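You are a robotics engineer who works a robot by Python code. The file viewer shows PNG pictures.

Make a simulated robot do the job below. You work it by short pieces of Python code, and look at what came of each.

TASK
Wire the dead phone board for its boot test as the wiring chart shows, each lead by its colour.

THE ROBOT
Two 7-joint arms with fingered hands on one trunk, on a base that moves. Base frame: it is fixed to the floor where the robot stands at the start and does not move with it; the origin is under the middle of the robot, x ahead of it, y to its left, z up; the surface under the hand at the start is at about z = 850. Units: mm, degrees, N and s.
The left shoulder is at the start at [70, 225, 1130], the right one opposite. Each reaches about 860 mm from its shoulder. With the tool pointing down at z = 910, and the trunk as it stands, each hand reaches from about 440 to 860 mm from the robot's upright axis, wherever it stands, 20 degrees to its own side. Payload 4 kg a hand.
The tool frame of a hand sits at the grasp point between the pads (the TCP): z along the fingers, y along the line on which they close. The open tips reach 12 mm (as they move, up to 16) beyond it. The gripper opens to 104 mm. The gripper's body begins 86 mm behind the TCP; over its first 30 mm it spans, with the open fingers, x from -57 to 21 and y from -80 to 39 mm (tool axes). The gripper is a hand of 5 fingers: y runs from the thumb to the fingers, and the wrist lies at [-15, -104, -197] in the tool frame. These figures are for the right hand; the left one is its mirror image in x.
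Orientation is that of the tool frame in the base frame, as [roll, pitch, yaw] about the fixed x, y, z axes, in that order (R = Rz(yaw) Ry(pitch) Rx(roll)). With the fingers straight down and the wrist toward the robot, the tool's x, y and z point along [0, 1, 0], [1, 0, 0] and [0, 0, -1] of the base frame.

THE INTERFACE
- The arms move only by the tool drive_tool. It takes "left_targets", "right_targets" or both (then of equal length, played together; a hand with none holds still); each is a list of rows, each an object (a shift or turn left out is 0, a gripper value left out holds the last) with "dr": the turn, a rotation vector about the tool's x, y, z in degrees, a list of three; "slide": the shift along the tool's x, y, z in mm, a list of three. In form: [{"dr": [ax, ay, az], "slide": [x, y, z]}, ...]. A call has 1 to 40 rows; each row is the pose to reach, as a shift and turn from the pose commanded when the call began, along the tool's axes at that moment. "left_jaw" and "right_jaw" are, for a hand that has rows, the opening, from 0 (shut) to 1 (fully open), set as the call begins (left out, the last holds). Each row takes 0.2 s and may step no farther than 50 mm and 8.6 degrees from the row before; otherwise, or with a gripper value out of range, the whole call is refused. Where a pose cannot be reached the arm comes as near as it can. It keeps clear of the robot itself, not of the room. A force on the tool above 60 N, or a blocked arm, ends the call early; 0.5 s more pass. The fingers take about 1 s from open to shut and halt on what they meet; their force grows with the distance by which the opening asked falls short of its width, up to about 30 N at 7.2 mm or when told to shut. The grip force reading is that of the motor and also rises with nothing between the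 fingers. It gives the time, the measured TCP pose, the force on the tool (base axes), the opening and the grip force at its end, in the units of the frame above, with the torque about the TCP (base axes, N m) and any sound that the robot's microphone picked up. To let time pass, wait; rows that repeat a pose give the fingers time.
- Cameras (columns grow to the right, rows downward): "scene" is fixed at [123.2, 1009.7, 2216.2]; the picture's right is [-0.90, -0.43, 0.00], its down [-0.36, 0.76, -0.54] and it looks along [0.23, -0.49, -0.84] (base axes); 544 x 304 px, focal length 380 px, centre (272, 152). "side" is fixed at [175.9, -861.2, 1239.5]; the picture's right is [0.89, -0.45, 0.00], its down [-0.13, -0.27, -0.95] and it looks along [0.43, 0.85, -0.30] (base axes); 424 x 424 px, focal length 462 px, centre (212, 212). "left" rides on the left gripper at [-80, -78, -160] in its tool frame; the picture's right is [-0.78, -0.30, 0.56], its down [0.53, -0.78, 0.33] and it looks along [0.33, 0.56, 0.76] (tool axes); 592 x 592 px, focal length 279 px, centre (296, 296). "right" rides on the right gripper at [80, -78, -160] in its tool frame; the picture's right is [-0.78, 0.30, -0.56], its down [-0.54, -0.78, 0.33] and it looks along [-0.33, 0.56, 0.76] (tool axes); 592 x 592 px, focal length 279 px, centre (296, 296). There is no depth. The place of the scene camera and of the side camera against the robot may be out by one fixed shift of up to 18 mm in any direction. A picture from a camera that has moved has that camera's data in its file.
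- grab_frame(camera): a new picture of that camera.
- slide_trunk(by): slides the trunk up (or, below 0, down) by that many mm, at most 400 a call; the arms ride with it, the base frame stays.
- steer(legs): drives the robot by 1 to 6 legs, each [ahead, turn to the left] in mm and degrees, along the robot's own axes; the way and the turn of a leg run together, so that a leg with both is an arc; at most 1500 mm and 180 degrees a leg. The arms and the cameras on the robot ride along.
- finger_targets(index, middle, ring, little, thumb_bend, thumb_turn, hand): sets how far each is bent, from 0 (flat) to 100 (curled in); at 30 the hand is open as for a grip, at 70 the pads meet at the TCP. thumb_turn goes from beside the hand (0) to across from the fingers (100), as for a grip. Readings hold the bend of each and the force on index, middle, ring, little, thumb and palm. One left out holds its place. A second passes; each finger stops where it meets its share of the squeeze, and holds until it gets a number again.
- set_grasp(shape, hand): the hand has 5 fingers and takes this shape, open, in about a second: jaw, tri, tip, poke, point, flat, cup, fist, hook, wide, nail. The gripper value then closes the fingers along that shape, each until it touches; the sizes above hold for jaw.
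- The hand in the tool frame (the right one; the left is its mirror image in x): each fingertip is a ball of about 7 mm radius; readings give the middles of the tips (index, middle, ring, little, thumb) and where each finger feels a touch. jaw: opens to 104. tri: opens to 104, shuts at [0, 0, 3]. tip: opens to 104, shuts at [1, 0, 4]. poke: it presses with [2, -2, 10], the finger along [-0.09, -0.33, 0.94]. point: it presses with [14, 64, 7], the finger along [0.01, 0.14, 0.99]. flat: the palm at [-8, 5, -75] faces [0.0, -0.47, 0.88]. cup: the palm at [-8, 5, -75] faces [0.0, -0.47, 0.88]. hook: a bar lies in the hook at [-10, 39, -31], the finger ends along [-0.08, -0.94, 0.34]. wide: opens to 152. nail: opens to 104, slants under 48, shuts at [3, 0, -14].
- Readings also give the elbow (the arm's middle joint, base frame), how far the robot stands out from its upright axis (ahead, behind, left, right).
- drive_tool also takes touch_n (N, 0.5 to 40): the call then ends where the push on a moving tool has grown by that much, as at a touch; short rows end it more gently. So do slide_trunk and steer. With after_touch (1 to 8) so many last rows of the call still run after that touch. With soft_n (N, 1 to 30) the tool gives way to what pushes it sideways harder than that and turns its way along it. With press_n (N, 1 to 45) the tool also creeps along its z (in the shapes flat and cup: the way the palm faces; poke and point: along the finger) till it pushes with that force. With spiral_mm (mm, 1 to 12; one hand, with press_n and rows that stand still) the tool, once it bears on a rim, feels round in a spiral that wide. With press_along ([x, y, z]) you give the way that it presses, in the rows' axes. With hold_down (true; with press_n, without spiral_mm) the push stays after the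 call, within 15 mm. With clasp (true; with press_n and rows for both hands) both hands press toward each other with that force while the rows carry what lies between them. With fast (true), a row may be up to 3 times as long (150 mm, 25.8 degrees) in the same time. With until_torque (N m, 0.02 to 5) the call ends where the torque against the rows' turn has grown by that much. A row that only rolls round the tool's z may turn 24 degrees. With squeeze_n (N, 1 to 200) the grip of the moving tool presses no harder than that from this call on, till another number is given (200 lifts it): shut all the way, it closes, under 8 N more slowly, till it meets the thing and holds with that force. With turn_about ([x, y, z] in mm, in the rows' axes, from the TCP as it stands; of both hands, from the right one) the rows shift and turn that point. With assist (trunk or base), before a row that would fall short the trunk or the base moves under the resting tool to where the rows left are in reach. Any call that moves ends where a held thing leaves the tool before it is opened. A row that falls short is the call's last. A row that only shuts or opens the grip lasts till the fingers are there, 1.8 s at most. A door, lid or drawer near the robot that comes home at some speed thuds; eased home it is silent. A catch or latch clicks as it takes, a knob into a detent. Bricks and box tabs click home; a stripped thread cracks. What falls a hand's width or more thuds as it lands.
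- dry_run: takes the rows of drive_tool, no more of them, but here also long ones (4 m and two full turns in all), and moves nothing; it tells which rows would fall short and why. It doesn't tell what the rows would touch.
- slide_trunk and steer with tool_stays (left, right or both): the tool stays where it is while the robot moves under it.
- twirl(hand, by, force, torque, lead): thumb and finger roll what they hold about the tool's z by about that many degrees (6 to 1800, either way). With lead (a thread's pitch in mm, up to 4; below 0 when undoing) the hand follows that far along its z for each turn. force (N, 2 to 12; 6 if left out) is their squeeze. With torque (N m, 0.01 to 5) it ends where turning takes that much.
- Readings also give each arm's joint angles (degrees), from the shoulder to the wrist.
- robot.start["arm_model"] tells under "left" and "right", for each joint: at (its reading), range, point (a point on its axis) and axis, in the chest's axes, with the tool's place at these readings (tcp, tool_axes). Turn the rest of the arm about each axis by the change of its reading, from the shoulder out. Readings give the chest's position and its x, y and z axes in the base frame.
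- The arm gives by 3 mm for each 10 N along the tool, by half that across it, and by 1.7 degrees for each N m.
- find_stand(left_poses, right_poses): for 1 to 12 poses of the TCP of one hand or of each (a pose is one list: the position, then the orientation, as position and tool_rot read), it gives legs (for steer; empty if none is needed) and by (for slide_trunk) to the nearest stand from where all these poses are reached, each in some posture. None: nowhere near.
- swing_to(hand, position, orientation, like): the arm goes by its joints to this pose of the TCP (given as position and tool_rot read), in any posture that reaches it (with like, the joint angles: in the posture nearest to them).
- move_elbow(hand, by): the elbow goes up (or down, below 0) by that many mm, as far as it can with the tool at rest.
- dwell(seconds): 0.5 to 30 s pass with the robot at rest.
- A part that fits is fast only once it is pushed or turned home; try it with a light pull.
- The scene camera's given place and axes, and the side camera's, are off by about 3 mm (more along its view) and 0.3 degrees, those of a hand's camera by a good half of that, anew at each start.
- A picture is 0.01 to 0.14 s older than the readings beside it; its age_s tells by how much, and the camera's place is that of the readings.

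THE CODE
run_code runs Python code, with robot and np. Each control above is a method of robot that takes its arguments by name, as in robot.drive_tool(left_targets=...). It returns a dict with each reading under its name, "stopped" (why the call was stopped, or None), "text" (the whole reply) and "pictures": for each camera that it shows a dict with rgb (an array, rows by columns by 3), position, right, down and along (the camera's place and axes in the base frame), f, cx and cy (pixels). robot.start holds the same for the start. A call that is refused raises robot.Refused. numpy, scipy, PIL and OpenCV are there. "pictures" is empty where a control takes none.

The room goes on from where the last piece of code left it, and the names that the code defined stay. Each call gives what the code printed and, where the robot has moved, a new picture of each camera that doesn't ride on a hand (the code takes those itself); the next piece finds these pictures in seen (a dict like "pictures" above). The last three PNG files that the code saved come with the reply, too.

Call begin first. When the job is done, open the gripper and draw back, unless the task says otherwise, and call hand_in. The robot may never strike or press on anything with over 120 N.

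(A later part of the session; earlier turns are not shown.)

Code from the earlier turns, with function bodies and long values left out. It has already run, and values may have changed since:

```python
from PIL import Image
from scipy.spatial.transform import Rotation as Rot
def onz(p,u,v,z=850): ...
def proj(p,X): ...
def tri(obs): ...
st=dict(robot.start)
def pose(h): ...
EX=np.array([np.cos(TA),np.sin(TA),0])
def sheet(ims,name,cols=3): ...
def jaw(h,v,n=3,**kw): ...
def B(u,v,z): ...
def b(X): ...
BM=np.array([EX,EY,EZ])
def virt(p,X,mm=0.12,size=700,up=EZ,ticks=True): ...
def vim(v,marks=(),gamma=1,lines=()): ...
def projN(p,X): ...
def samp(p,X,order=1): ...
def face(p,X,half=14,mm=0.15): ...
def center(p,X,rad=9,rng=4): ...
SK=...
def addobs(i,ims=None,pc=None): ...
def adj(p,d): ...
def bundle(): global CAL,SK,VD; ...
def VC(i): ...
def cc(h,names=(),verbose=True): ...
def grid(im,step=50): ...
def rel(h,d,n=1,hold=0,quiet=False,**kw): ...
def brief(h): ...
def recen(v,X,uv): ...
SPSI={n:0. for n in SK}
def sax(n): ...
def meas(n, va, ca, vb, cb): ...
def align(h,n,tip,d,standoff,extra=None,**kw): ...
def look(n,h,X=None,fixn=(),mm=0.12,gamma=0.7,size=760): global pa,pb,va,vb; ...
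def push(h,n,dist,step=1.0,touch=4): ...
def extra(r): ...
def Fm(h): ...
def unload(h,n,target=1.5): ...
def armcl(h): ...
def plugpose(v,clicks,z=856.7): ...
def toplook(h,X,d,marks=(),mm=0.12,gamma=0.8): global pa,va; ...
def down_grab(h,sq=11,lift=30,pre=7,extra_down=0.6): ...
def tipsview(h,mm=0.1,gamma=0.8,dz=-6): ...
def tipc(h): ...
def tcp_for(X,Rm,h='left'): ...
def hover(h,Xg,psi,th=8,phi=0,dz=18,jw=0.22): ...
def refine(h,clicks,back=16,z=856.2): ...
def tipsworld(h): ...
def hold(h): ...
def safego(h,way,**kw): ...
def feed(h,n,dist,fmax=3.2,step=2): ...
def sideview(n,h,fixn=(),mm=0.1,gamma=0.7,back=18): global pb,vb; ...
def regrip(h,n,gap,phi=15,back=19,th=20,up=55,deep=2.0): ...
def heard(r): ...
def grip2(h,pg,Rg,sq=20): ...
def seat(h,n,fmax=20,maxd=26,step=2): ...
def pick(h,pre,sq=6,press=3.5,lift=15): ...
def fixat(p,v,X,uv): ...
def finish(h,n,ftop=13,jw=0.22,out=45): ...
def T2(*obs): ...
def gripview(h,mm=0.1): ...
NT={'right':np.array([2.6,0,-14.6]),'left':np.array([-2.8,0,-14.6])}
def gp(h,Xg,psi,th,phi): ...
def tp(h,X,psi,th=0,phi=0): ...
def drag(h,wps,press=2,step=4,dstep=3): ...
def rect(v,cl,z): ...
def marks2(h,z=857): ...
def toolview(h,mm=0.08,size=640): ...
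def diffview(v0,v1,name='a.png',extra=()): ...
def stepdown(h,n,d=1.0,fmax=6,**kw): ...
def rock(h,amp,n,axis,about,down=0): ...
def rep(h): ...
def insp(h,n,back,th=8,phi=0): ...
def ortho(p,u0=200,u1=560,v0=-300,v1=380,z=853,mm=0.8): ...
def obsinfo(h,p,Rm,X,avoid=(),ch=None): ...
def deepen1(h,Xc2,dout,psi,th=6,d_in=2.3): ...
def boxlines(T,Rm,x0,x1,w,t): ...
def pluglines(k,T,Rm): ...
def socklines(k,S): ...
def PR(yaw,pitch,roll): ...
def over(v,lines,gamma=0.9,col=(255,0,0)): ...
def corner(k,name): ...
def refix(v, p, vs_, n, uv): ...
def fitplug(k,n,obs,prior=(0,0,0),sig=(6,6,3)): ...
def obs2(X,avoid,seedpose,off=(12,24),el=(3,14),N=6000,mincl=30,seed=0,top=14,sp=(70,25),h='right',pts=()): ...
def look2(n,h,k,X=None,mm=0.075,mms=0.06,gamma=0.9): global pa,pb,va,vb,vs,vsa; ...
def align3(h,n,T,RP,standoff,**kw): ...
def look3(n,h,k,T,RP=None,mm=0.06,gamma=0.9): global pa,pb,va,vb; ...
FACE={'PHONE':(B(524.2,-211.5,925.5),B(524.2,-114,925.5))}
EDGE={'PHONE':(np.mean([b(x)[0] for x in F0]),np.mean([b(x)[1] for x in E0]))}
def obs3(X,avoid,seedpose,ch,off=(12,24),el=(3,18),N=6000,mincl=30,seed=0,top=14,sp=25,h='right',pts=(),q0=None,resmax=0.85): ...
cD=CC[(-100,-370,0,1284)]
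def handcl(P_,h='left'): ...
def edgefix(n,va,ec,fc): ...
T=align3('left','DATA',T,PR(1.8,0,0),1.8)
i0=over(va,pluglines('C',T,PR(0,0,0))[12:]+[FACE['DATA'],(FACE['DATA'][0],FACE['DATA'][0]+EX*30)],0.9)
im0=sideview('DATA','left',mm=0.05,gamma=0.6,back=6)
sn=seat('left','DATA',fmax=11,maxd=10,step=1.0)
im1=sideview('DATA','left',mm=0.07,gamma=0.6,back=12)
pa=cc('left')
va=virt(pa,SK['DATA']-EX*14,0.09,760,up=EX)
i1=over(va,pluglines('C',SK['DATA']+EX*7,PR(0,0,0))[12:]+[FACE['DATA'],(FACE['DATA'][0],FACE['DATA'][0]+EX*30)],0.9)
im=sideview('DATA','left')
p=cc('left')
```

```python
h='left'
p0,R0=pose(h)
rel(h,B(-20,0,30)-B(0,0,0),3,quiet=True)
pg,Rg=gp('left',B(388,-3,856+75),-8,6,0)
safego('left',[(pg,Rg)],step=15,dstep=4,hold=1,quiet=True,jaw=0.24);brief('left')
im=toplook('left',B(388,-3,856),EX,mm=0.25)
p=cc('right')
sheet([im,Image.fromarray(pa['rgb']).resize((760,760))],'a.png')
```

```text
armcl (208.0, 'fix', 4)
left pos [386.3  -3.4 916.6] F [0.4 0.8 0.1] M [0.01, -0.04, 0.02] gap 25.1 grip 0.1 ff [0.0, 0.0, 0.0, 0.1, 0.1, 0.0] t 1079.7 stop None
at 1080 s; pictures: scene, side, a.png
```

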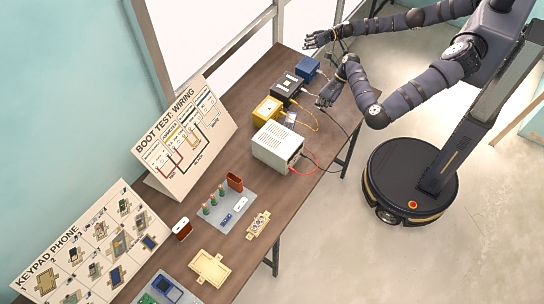

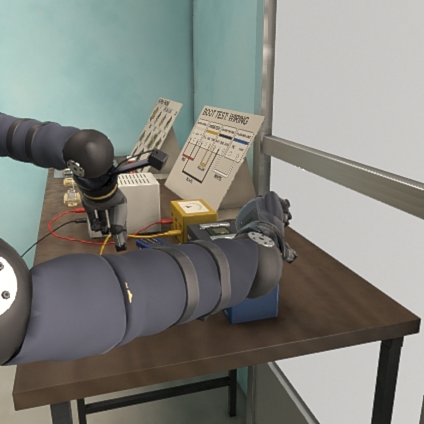

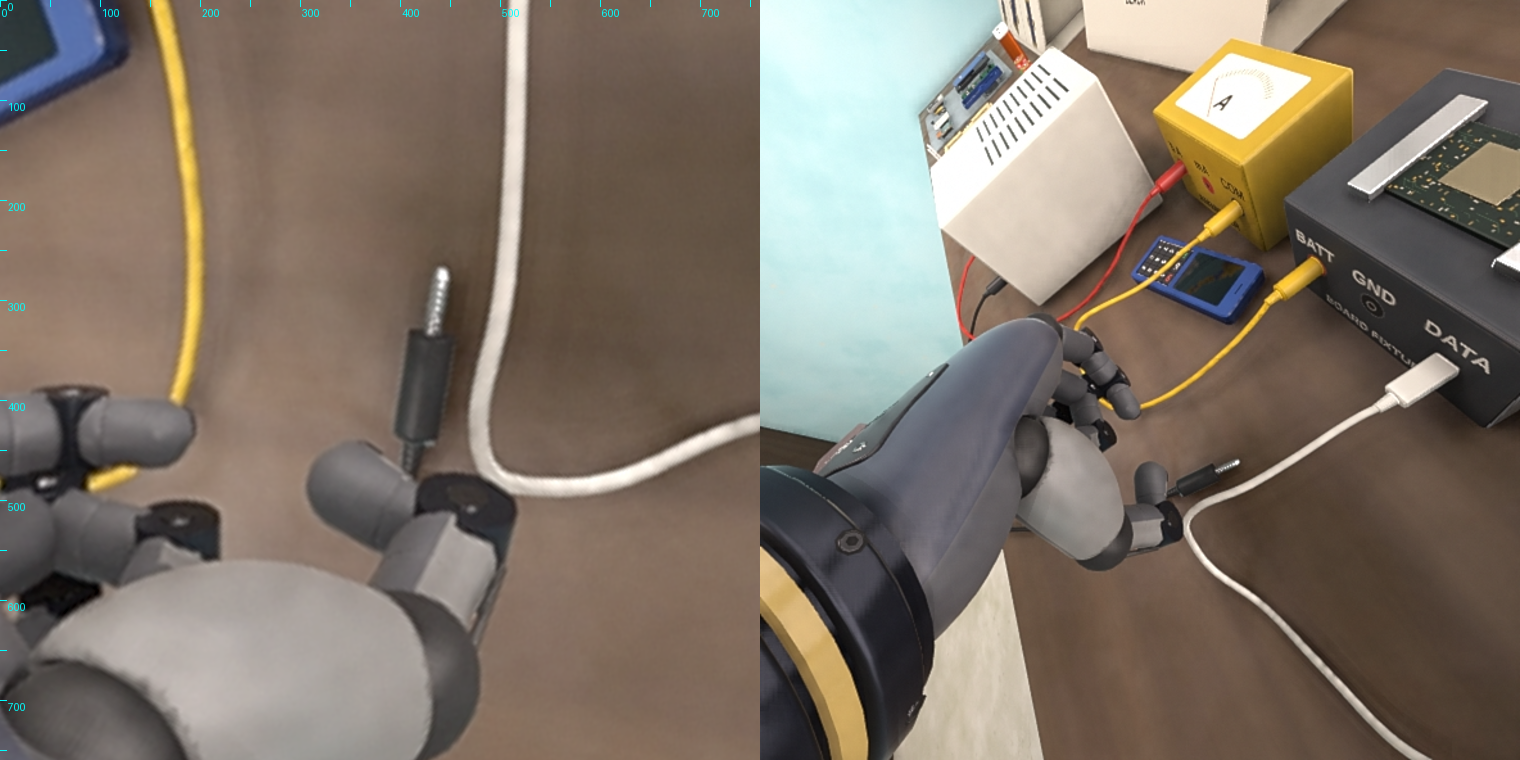

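```python
pb=cc('right',(),False)
vb=virt(pb,B(390,-15,856),0.25,760)
sheet([grid(vim(vb,gamma=0.8)),Image.fromarray(pb['rgb']).resize((760,760))],'a.png')
for uv in [(443,268),(428,335),(417,440)]: print(b(onz(va,*uv,856.2)))
for uv in [(517,50),(513,200),(500,300),(482,380),(483,450),(510,483),(570,487),(660,460),(750,425)]: print(uv,b(onz(va,*uv,852.7)))
```

```text
[416.3 -19.2 856.2]
[400.  -15.7 856.2]
[373.4 -13.1 856.2]
(517, 50) [465.7 -35.  852.7]
(513, 200) [432.3 -35.  852.7]
(500, 300) [408.8 -32.5 852.7]
(482, 380) [389.1 -28.5 852.7]
(483, 450) [371.4 -29.1 852.7]
(510, 483) [363.7 -36.1 852.7]
(570, 487) [364.3 -50.8 852.7]
(660, 460) [373.2 -71.3 852.7]
(750, 425) [383.2 -90.2 852.7]
at 1080 s; pictures: a.png
```

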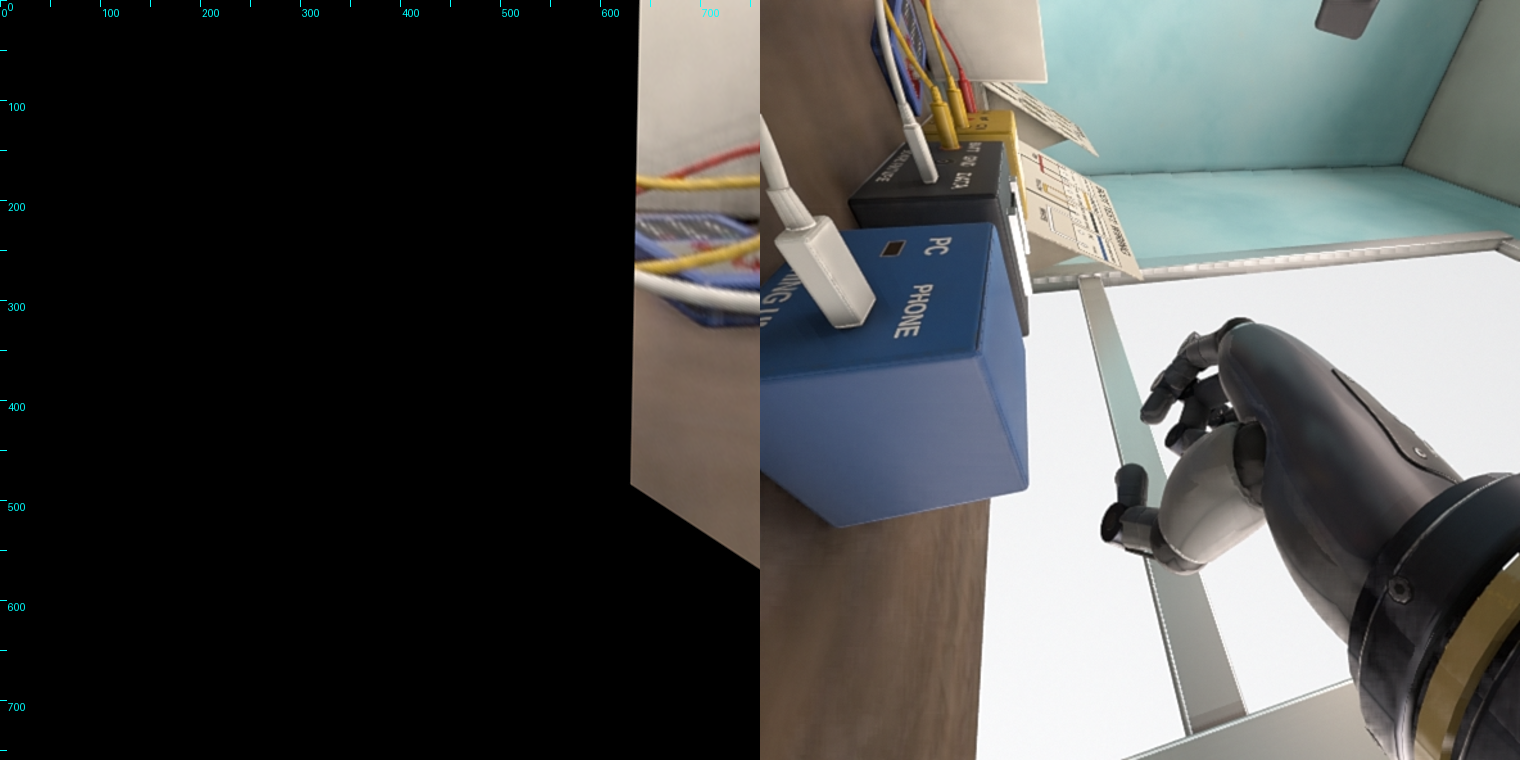

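```python
va1=va;pa1=pa
rel('left',B(-30,55,5)-B(0,0,0),5,hold=1)
im=toplook('left',B(388,-15,856),EX,mm=0.25)
sheet([im,ortho(pa,250,540,-200,120,853,0.42)],'a.png')
```

```text
left pos [357.4  50.  921.5] F [-0.3  0.   0.8] M [0.0, -0.01, 0.03] gap 25.1 grip 0.0 ff [0.0, 0.1, 0.0, 0.0, 0.1, 0.0] t 1081.1 stop None
at 1081 s; pictures: scene, side, a.png
```

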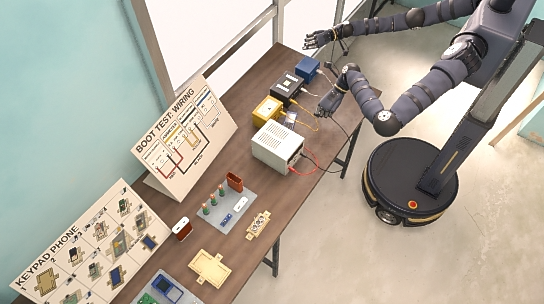

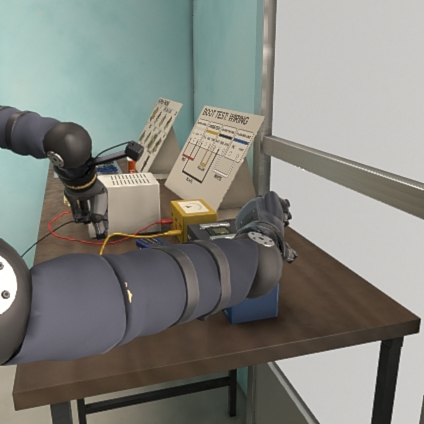

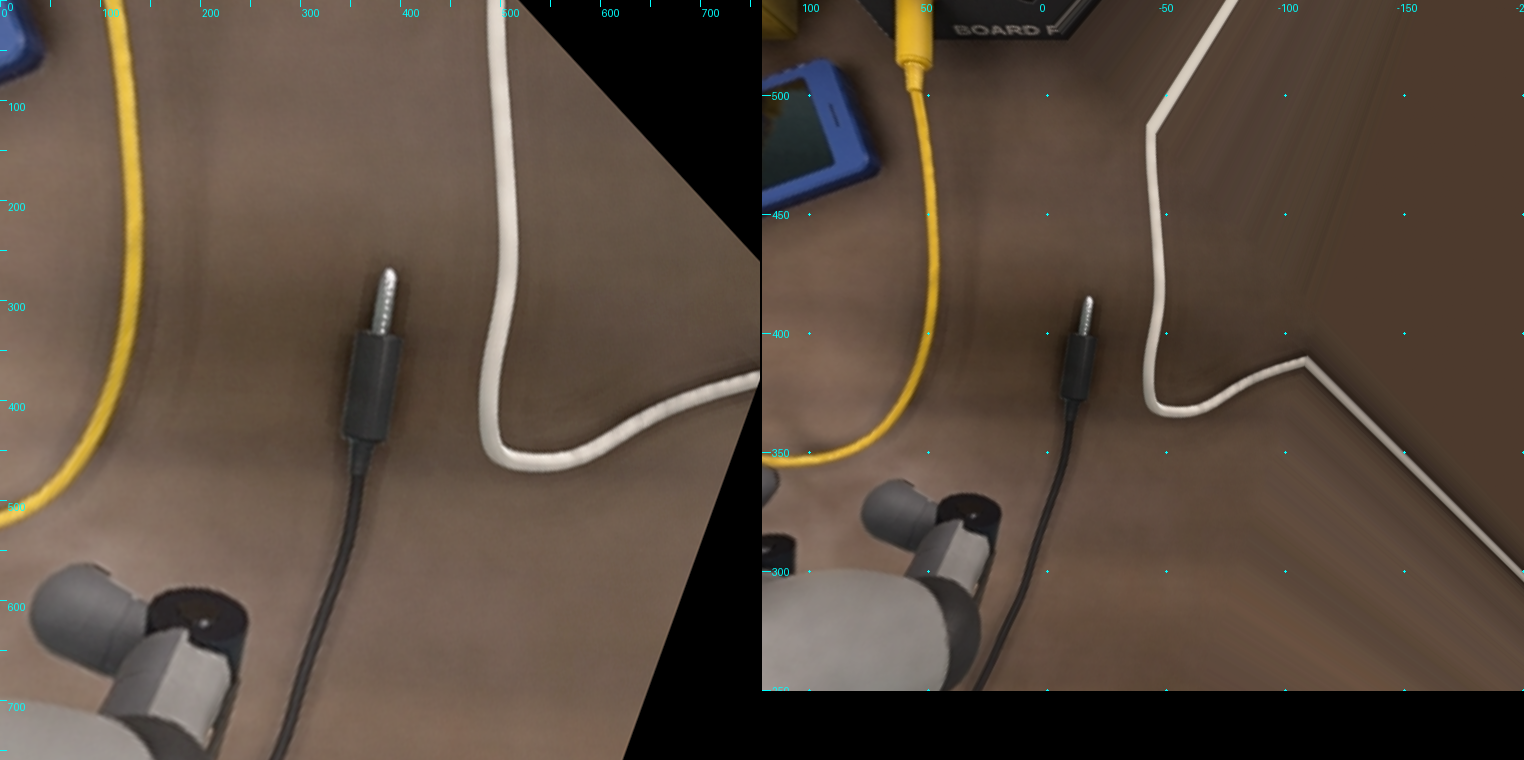

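```python
c1=[(519,0),(517,50),(513,200),(508,260),(500,300),(490,340),(482,380),(480,420),(483,450),(493,471),(510,483),(535,487),(570,487),(615,478),(660,460),(705,440),(750,425)]
c2=[(496,0),(500,100),(506,200),(508,260),(503,310),(494,360),(489,400),(490,430),(497,450),(515,460),(545,462),(580,455),(620,433),(660,411),(705,393),(755,378)]
def dens(c,n=30):
    c=np.array(c,float);return np.concatenate([np.linspace(c[i],c[i+1],n,endpoint=False) for i in range(len(c)-1)])
D2=dens(c2)
W=[]
for uv in c1:
    best=None
    for q in D2:
        X,e=tri([(va1,*uv),(va,*q)]);ee=np.abs(e).sum()
        if 845<X[2]<930 and (best is None or ee<best[0]): best=(ee,X)
    if best: print(uv,round(best[0],1),b(best[1]));W.append(best[1])
for a_,b_ in [((443,268),(390,268)),((428,335),(379,336)),((417,440),(364,438))]:
    X,e=tri([(va1,*a_),(va,*b_)]);print(b(X),e)
print(b(va1['position']),b(va['position']))
```

```text
(519, 0) 0.6 [471.4 -41.8 882. ]
(517, 50) 0.6 [461.8 -42.2 884.1]
(513, 200) 0.4 [433.1 -43.6 890.1]
(508, 260) 0.2 [421.8 -43.9 894.5]
(500, 300) 0.6 [414.5 -43.8 899.4]
(490, 340) 0.6 [407.4 -42.9 903.4]
(482, 380) 0.6 [399.7 -41.7 903.8]
(480, 420) 0.6 [391.2 -40.7 901.1]
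(483, 450) 0.4 [384.3 -40.6 897.6]
(493, 471) 0.4 [378.7 -41.5 892.8]
(510, 483) 0.2 [374.7 -43.9 887.1]
(535, 487) 0.2 [371.9 -47.6 879.2]
(570, 487) 0.3 [370.3 -53.9 871.7]
(615, 478) 0.2 [369.1 -61.8 857.1]
(660, 460) 3.2 [370.8 -70.9 845.1]
(705, 440) 3.8 [376.7 -80.9 845.4]
(750, 425) 1.7 [381.3 -90.4 845.4]
[415.8 -17.3 849.9] [[-0.2, -0.4], [0.2, 0.4]]
[399.  -14.4 851.9] [[0.5, 1.1], [-0.6, -1.0]]
[372.  -10.8 849.9] [[-0.8, -1.5], [0.8, 1.5]]
[ 436.8  -87.7 1081.7] [ 406.2  -32.  1089. ]
at 1081 s; pictures: none, as the robot has not moved
```

```python
print({k:b(v).tolist() for k,v in SK.items()},NT,SPSI)
print(st['left_fingertips'],[ (k,st[k]) for k in st if k.startswith('left') and 'bend' in k])
print(len(cD));print(FACE,EDGE)
```

```text
{'plus': [334.4819728961705, 346.0352933738915, 893.355825524704], 'earth': [333.56814749425735, 303.97553246789886, 893.3505533790054], 'minus': [332.66305497734936, 262.1868125972451, 893.361976472853], '5A': [524.6473931637387, 210.3841171321859, 888.5322042022673], 'mA': [524.6902754124698, 168.07851893872717, 888.5285889480573], 'COM': [524.7522372956706, 126.15538258564679, 888.5373167404521], 'BATT': [524.7545034338395, 43.31162007298149, 888.6485871661071], 'GND': [524.6014280363923, 1.4353298030502648, 888.6388050163523], 'DATA': [524.4565885007421, -43.50352107105904, 888.660797330353], 'PC': [524.1934515339981, -137.26670654086305, 888.7092258010424], 'PHONE': [524.1616598748597, -184.99946703158432, 888.7061465739602]} {'right': array([  2.6,   0. , -14.6]), 'left': array([ -2.8,   0. , -14.6])} {'plus': -1.15, 'earth': -1.15, 'minus': -1.15, '5A': 0.0, 'mA': 0.0, 'COM': 0.0, 'BATT': 0.0, 'GND': 0.0, 'DATA': 0.0, 'PC': 0.0, 'PHONE': 0.0}
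[[-1.6, 20.0, -13.9], [9.4, -3.3, -46.9], [24.4, -7.6, -55.3], [36.7, -8.5, -61.9], [-2.9, -20.7, -14.9]] [('left_bend', [71.0, 93.0, 95.0, 96.0, 50.0, 100.0])]
20
{'PHONE': (array([ 481.6, -296. ,  925.5]), array([ 497.8, -199.8,  925.5])), 'DATA': (array([ 507.1, -157.4,  925. ]), array([528.9, -28.6, 925. ]))} {'PHONE': (np.float64(525.8126212280008), np.float64(-210.70626431597634)), 'DATA': (np.float64(526.246168682697), np.float64(-70.59763889716477))}
at 1081 s; pictures: none, as the robot has not moved
```

```python
h='left'
Xg=B(385,-13.5,856)
hover(h,Xg+B(0,22,0),-7,6,0,dz=70,jw=0.24)
hover(h,Xg+B(0,22,0),-7,6,0,dz=20,jw=0.24)
hover(h,Xg,-7,6,0,dz=18,jw=0.24)
d=B(np.cos(np.radians(-7)),np.sin(np.radians(-7)),0)
im=toplook(h,Xg,d,marks=marks2(h))
sheet([im,Image.fromarray(pa['rgb']).resize((760,760))],'a.png')
```

```text
left pos [382.9   8.8 912.6] F [-0.3 -0.2  0. ] M [0.04, -0.01, -0.01] gap 25.1 grip 0.0 ff [0.0, 0.0, 0.0, 0.0, 0.1, 0.0] t 1082.8 stop None
left pos [384.8  11.  859.3] F [-0.5 -0.5  0. ] M [-0.06, 0.0, 0.02] gap 25.1 grip 0.1 ff [0.0, 0.0, 0.0, 0.1, 0.0, 0.0] t 1084.4 stop None
left pos [381.7 -14.3 858.4] F [-0.1  0.7 -0.6] M [-0.01, 0.03, 0.0] gap 25.1 grip 0.0 ff [0.0, 0.0, 0.1, 0.0, 0.0, 0.1] t 1085.6 stop None
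at 1086 s; pictures: scene, side, a.png
```

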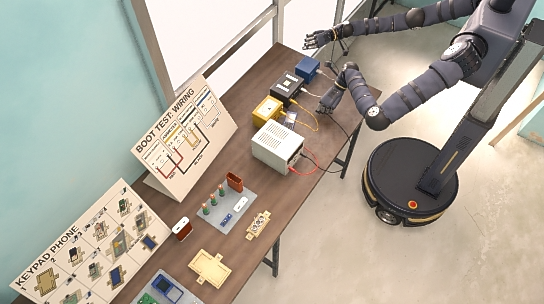

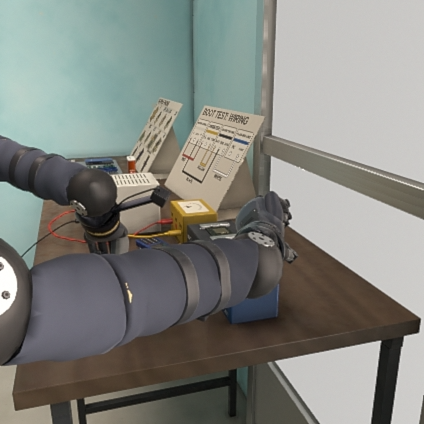

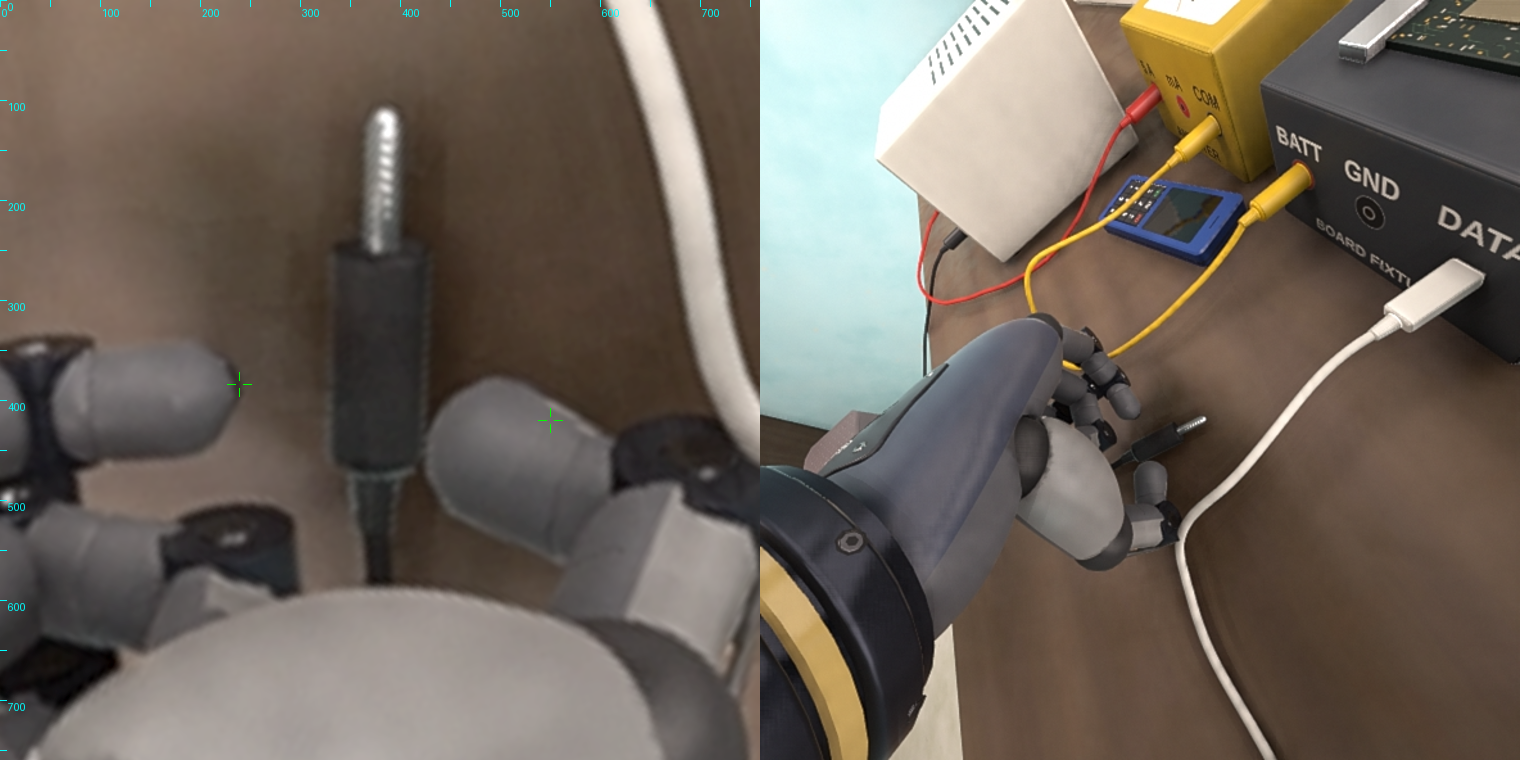

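```python
Xg,d=refine(h,[(384,106),(381,252),(376,468)],back=15)
pick(h,9,sq=6,press=3.5,lift=15)
jaw(h,0,4,squeeze_n=9);brief(h)
p0,R0=pose(h)
im=toplook(h,p0+R0@NT[h]+d*8,d)
sheet([im,Image.fromarray(pa['rgb']).resize((760,760))],'a.png')
```

```text
pts [[417.5, -18.1, 856.2], [400.6, -15.7, 856.2], [373.7, -11.7, 856.2]] psi -8.3
corr [2.7 1.  0. ]
left pos [386.1 -14.2 843.3] F [-0.2  0.9 -0.3] M [0.01, 0.0, 0.0] gap 25.4 grip 0.1 ff [0.4, 0.0, 0.0, 0.0, 0.2, 0.1] t 1089.5 stop stopped in row 10 (left hand): the force on the tool changed by as much as was asked; the commanded pose now lies on the row's line, as far along as the tool got
   touch [[-2.5, 19.4, -7.6], None, None, None, None]
left pos [385.9 -14.3 842.9] F [-1.   1.6  3.7] M [0.02, 0.0, -0.02] gap 25.7 grip 0.1 ff [2.1, 0.0, 0.0, 0.1, 1.4, 0.0] t 1090.3 stop None
   touch [[-3.0, 18.9, -7.6], None, None, None, [2.3, -23.5, -7.6]]
left pos [384.4 -12.3 842.4] F [-0.4  0.1  3.1] M [0.03, -0.03, -0.03] gap 7.9 grip 5.7 ff [6.9, 0.0, 0.0, 0.1, 6.3, 0.1] t 1091.8 stop None
   gap 7.9 grip 5.7 ff 6.9 6.3 [-4.0, 9.2, -13.7] [-3.3, -12.8, -16.4] [[-4.4, 6.0, -12.8], None, None, None, [-1.4, -7.7, -12.6]]
left pos [385.6 -13.8 857.3] F [ 0.1  0.  -0.9] M [-0.03, 0.01, -0.01] gap 7.3 grip 5.6 ff [5.5, 0.0, 0.0, 0.1, 5.4, 0.0] t 1093.0 stop None
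   gap 7.3 grip 5.6 ff 5.5 5.4 [-4.0, 9.2, -13.7] [-2.1, -12.2, -16.0] [[-4.4, 5.3, -14.2], None, None, None, [-2.5, -7.7, -13.7]]
left pos [385.8 -13.4 857. ] F [-0.  -0.5  0.6] M [0.0, 0.01, 0.03] gap 6.2 grip 8.2 ff [7.5, 0.0, 0.0, 0.0, 7.4, 0.1] t 1093.9 stop None
at 1094 s; pictures: scene, side, a.png
```

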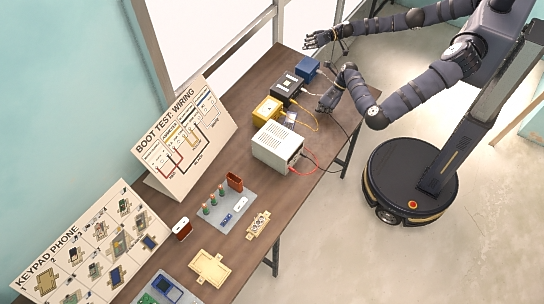

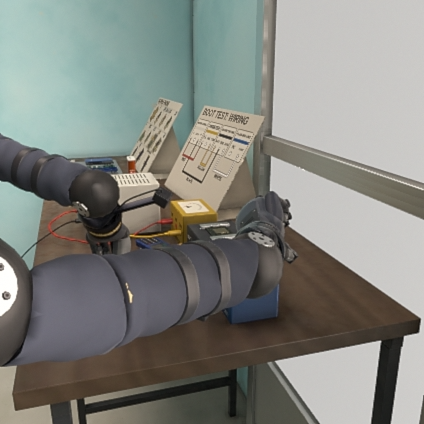

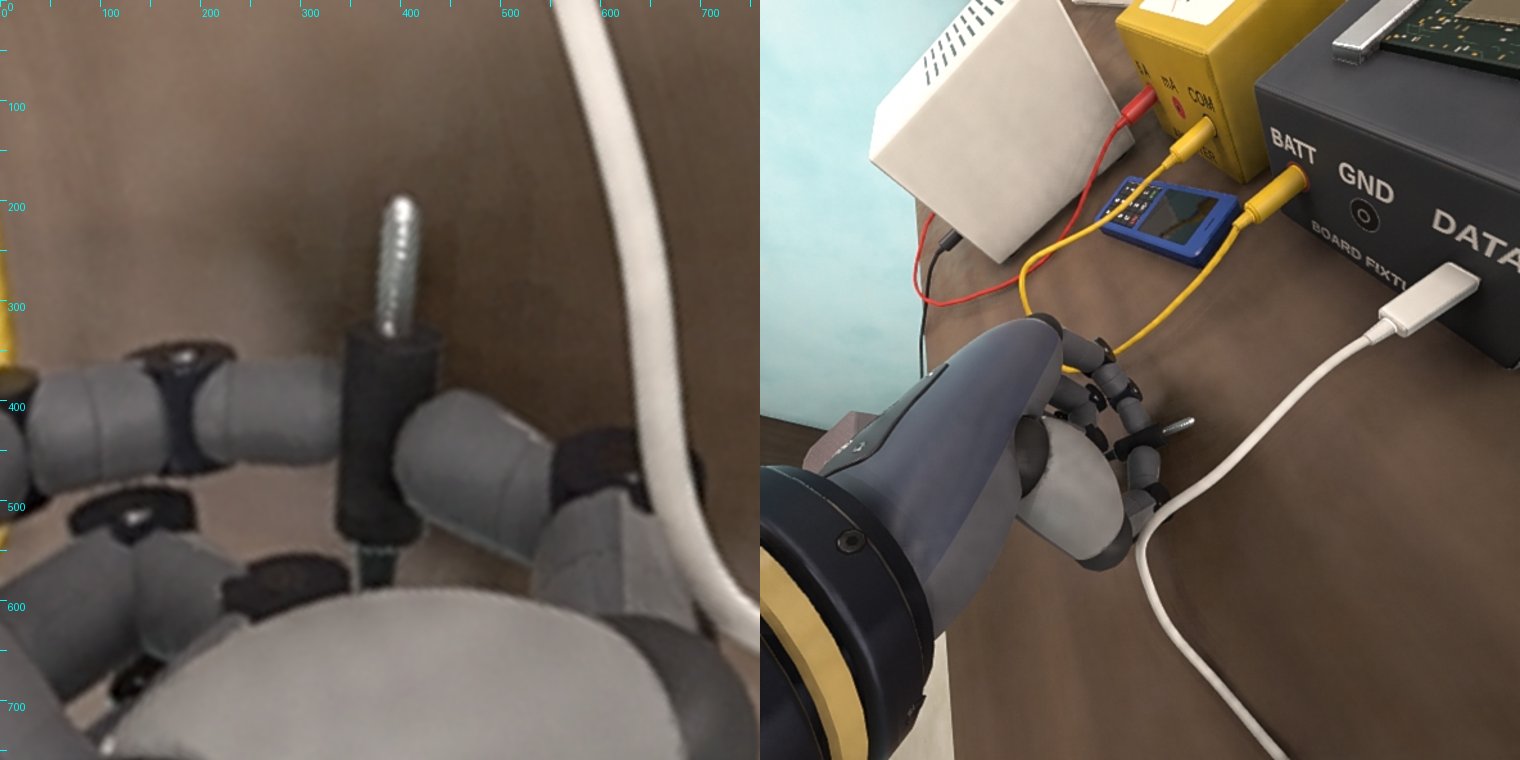

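```python
r=rel(h,B(0,22,8)-B(0,0,0),3,quiet=True,touch_n=4)
pg,Rg=insp(h,'GND',80,6,3)
safego(h,[(pg,Rg)],step=8,dstep=3,hold=2,quiet=True,touch_n=4);brief(h);hold(h)
look('GND',h,X=SK['GND']-EX*32)
```

```text
armcl (131.2, 'fix', 4)
left pos [443.6   1.1 873.5] F [-1.  -0.4 -0.6] M [0.01, 0.0, 0.01] gap 6.2 grip 9.5 ff [7.5, 0.1, 0.1, 0.0, 7.4, 0.1] t 1098.2 stop None
   gap 6.2 grip 9.5 ff 7.5 7.4 [-4.1, 9.0, -14.1] [-2.1, -13.0, -15.4] [[-3.9, 3.7, -13.1], None, None, None, [-3.3, -6.7, -14.1]]
socket px [379.5 109.8] [641.6 373.7]
at 1098 s; pictures: scene, side, a.png
```

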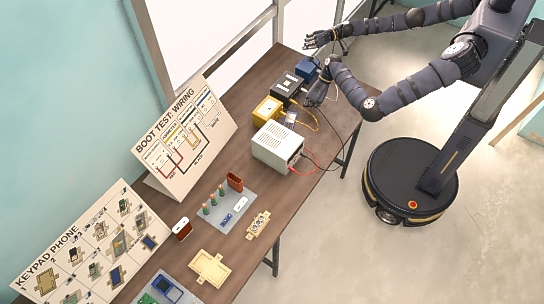

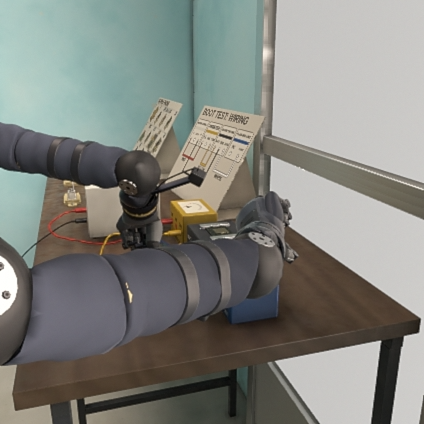

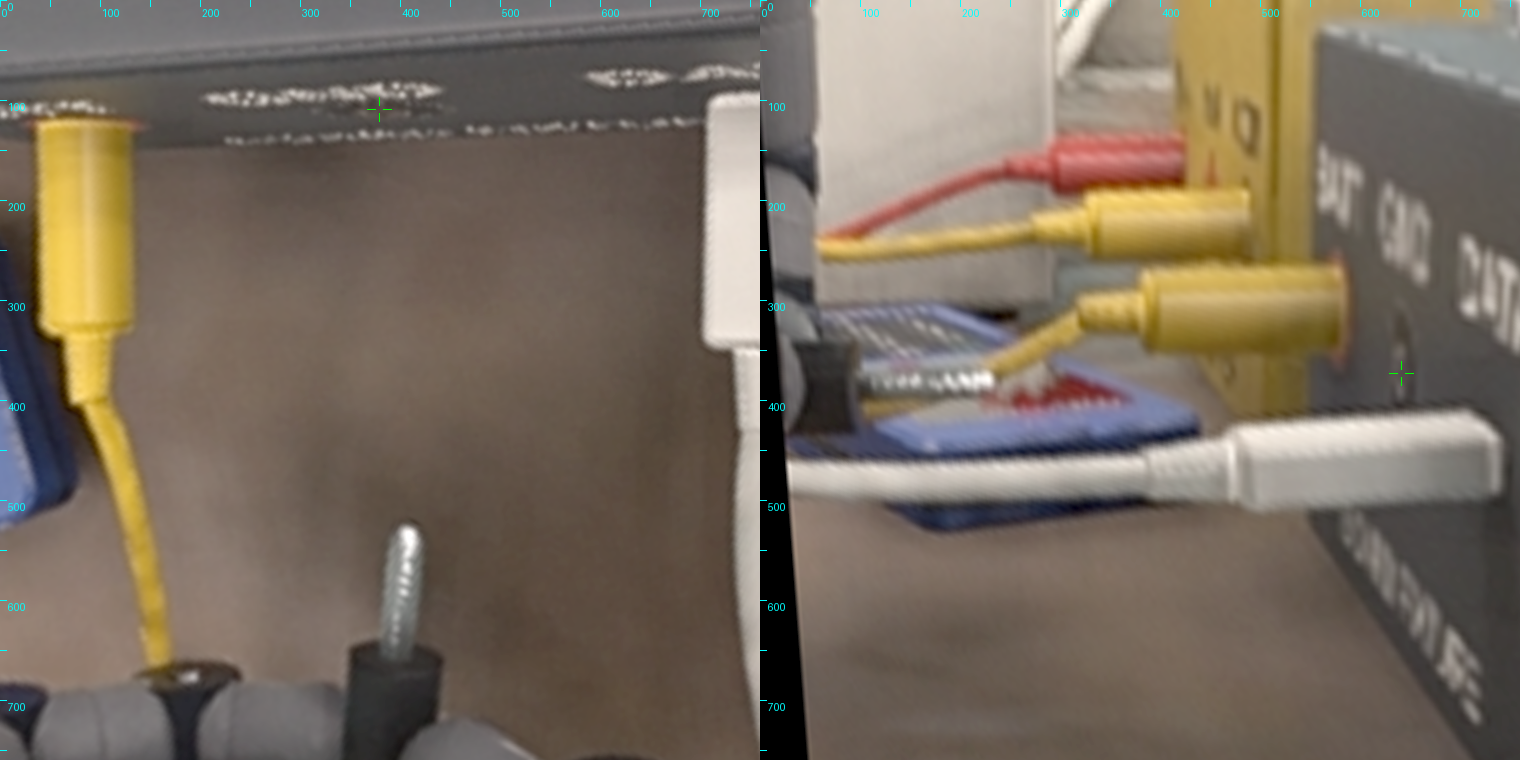

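```python
print(proj(va,SK['BATT']),proj(va,SK['DATA']),proj(vb,SK['BATT']),proj(vb,SK['DATA']))
tip,d=meas('GND',va,[None,(408,524),(399,655),(391,758)],vb,[(642,369),(235,380),(100,384),(50,387)])
align(h,'GND',tip,d,50,extra=Rot.from_rotvec(EX*np.radians(8)).as_matrix(),touch_n=4)
p0,R0=pose(h);print('tool y in bench',b(R0[:,1]),'z',b(R0[:,2]));print((BM@R0).round(3))
look('GND',h,X=SK['GND']-EX*36,mm=0.12,gamma=0.6)
```

```text
[ 82.6 123.3] [769.8  91.9] [578.5 313.5] [730.9 458.3]
tip-socket [-49.39, -3.88, 0.51] res [[-0.3, 1.8], [1.8, 0.4]] heading -5.0 elev 1.8
left pos [442.1   3.6 874.8] F [-0.8 -0.2 -0.7] M [0.0, -0.01, 0.01] gap 6.2 grip 9.4 ff [7.4, 0.0, 0.1, 0.1, 7.3, 0.0] t 1099.9 stop None
tool y in bench [-0.1  1.   0.1] z [ 0.1  0.1 -1. ]
[[-1.  -0.1  0.1]
 [-0.1  1.   0.1]
 [-0.1  0.1 -1. ]]
socket px [379.5  72.9] [674.8 373.7]
at 1100 s; pictures: scene, side, a.png
```

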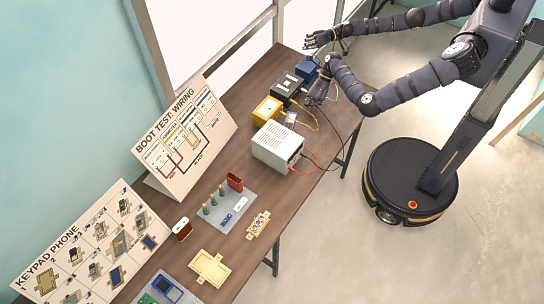

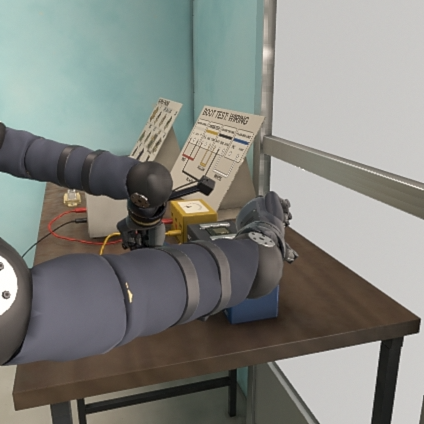

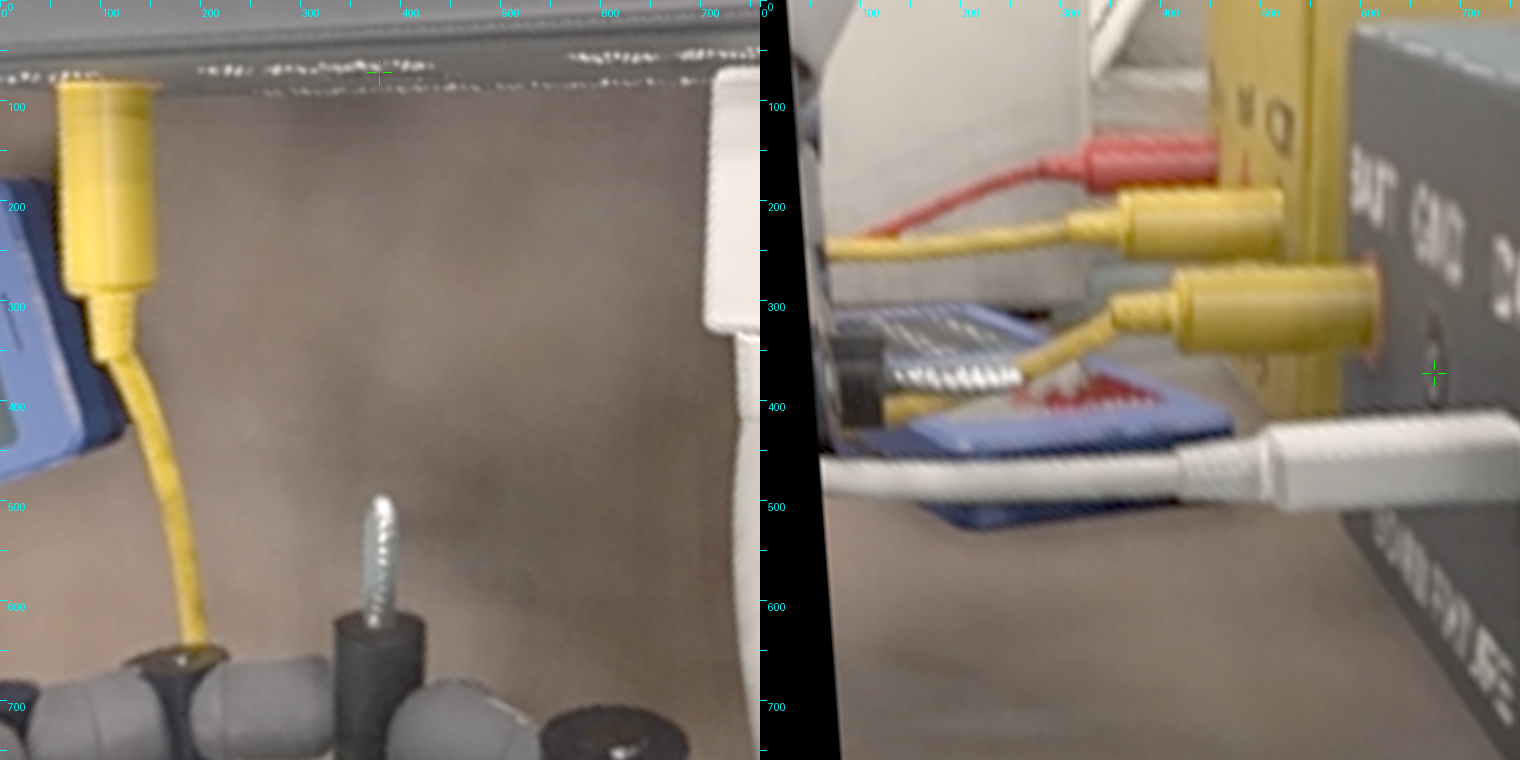

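```python
print(proj(va,SK['BATT']),proj(va,SK['BATT']-EX*26),proj(va,SK['DATA']),proj(vb,SK['BATT']),proj(vb,SK['DATA']))
tip,d=meas('GND',va,[(382,73),(382,495),(378,624),(378,758)],vb,[(676,369),(265,377),(128,380),(78,381)])
goal=SK['GND']-EX*22
r=rel(h,goal-tip,8,hold=2,touch_n=3);extra(r)
look('GND',h,X=SK['GND']-EX*24,mm=0.12,gamma=0.6)
print(proj(va,SK['BATT']),proj(va,SK['BATT']-EX*26))
```

```text
[98.2 80.9] [104.4 280.2] [770.4  61.5] [611.8 313.4] [764.  458.6]
tip-socket [-50.04, -0.09, 0.08] res [[0.3, -1.2], [-1.1, -0.4]] heading -1.2 elev 0.3
left pos [470.1   4.7 874.6] F [-0.8  0.5  0.3] M [0.03, -0.01, -0.01] gap 6.2 grip 8.7 ff [7.4, 0.1, 0.0, 0.0, 7.3, 0.0] t 1102.2 stop None
socket px [379.5 178.9] [575.6 374.1]
[ 95.9 159.1] [105.7 354.4]
at 1102 s; pictures: scene, side, a.png
```

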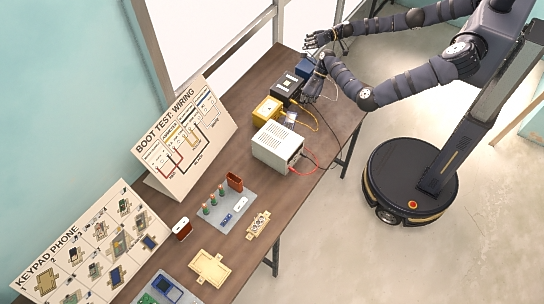

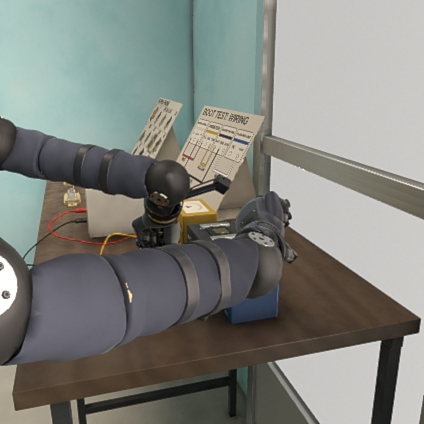

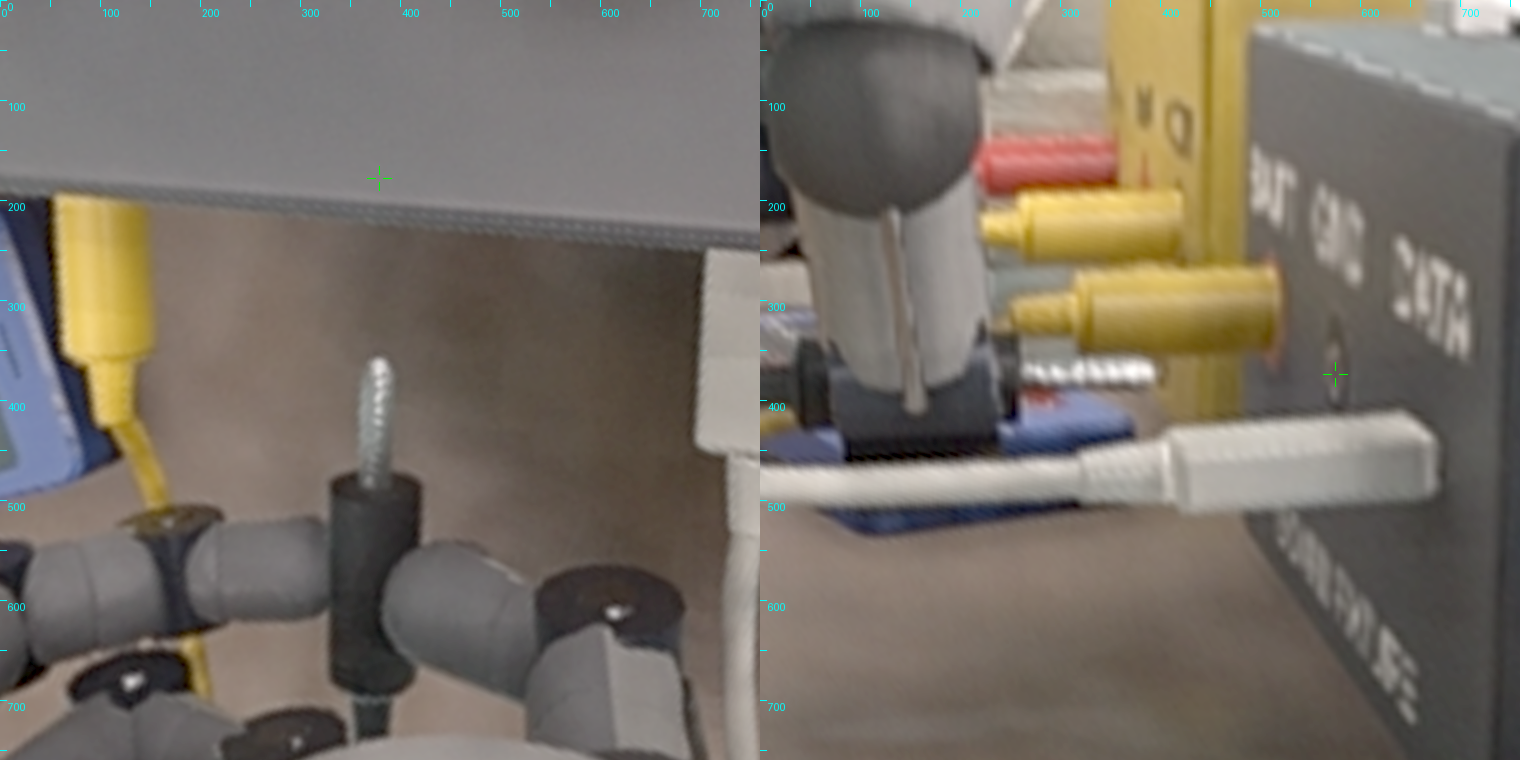

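```python
tip,d=meas('GND',va,[(382,179),(379,358),(375,487),(372,690)],vb,[(576,370),(397,372),(262,375),(250,375)])
goal=SK['GND']-EX*4
r=rel(h,goal-tip,9,hold=2,touch_n=2.5);extra(r);hold(h)
look('GND',h,X=SK['GND']-EX*16,mm=0.11,gamma=0.6)
print(proj(va,SK['BATT']),proj(va,SK['BATT']-EX*26))
```

```text
tip-socket [-21.61, 0.43, 0.16] res [[-0.8, 2.1], [2.1, 0.9]] heading -1.3 elev -0.1
left pos [486.1   3.2 874.8] F [-0.9  0.1 -0.9] M [-0.02, 0.01, 0.01] gap 6.2 grip 8.3 ff [7.4, 0.0, 0.0, 0.0, 7.3, 0.0] t 1104.8 stop None
   gap 6.2 grip 8.3 ff 7.4 7.3 [-4.1, 9.0, -14.1] [-2.1, -13.0, -15.4] [[-3.5, 4.2, -13.0], None, None, None, [-3.0, -6.7, -13.2]]
socket px [379.5 236.7] [521.8 374.8]
[ 70.9 200. ] [ 83.1 407.3]
at 1105 s; pictures: scene, side, a.png
```

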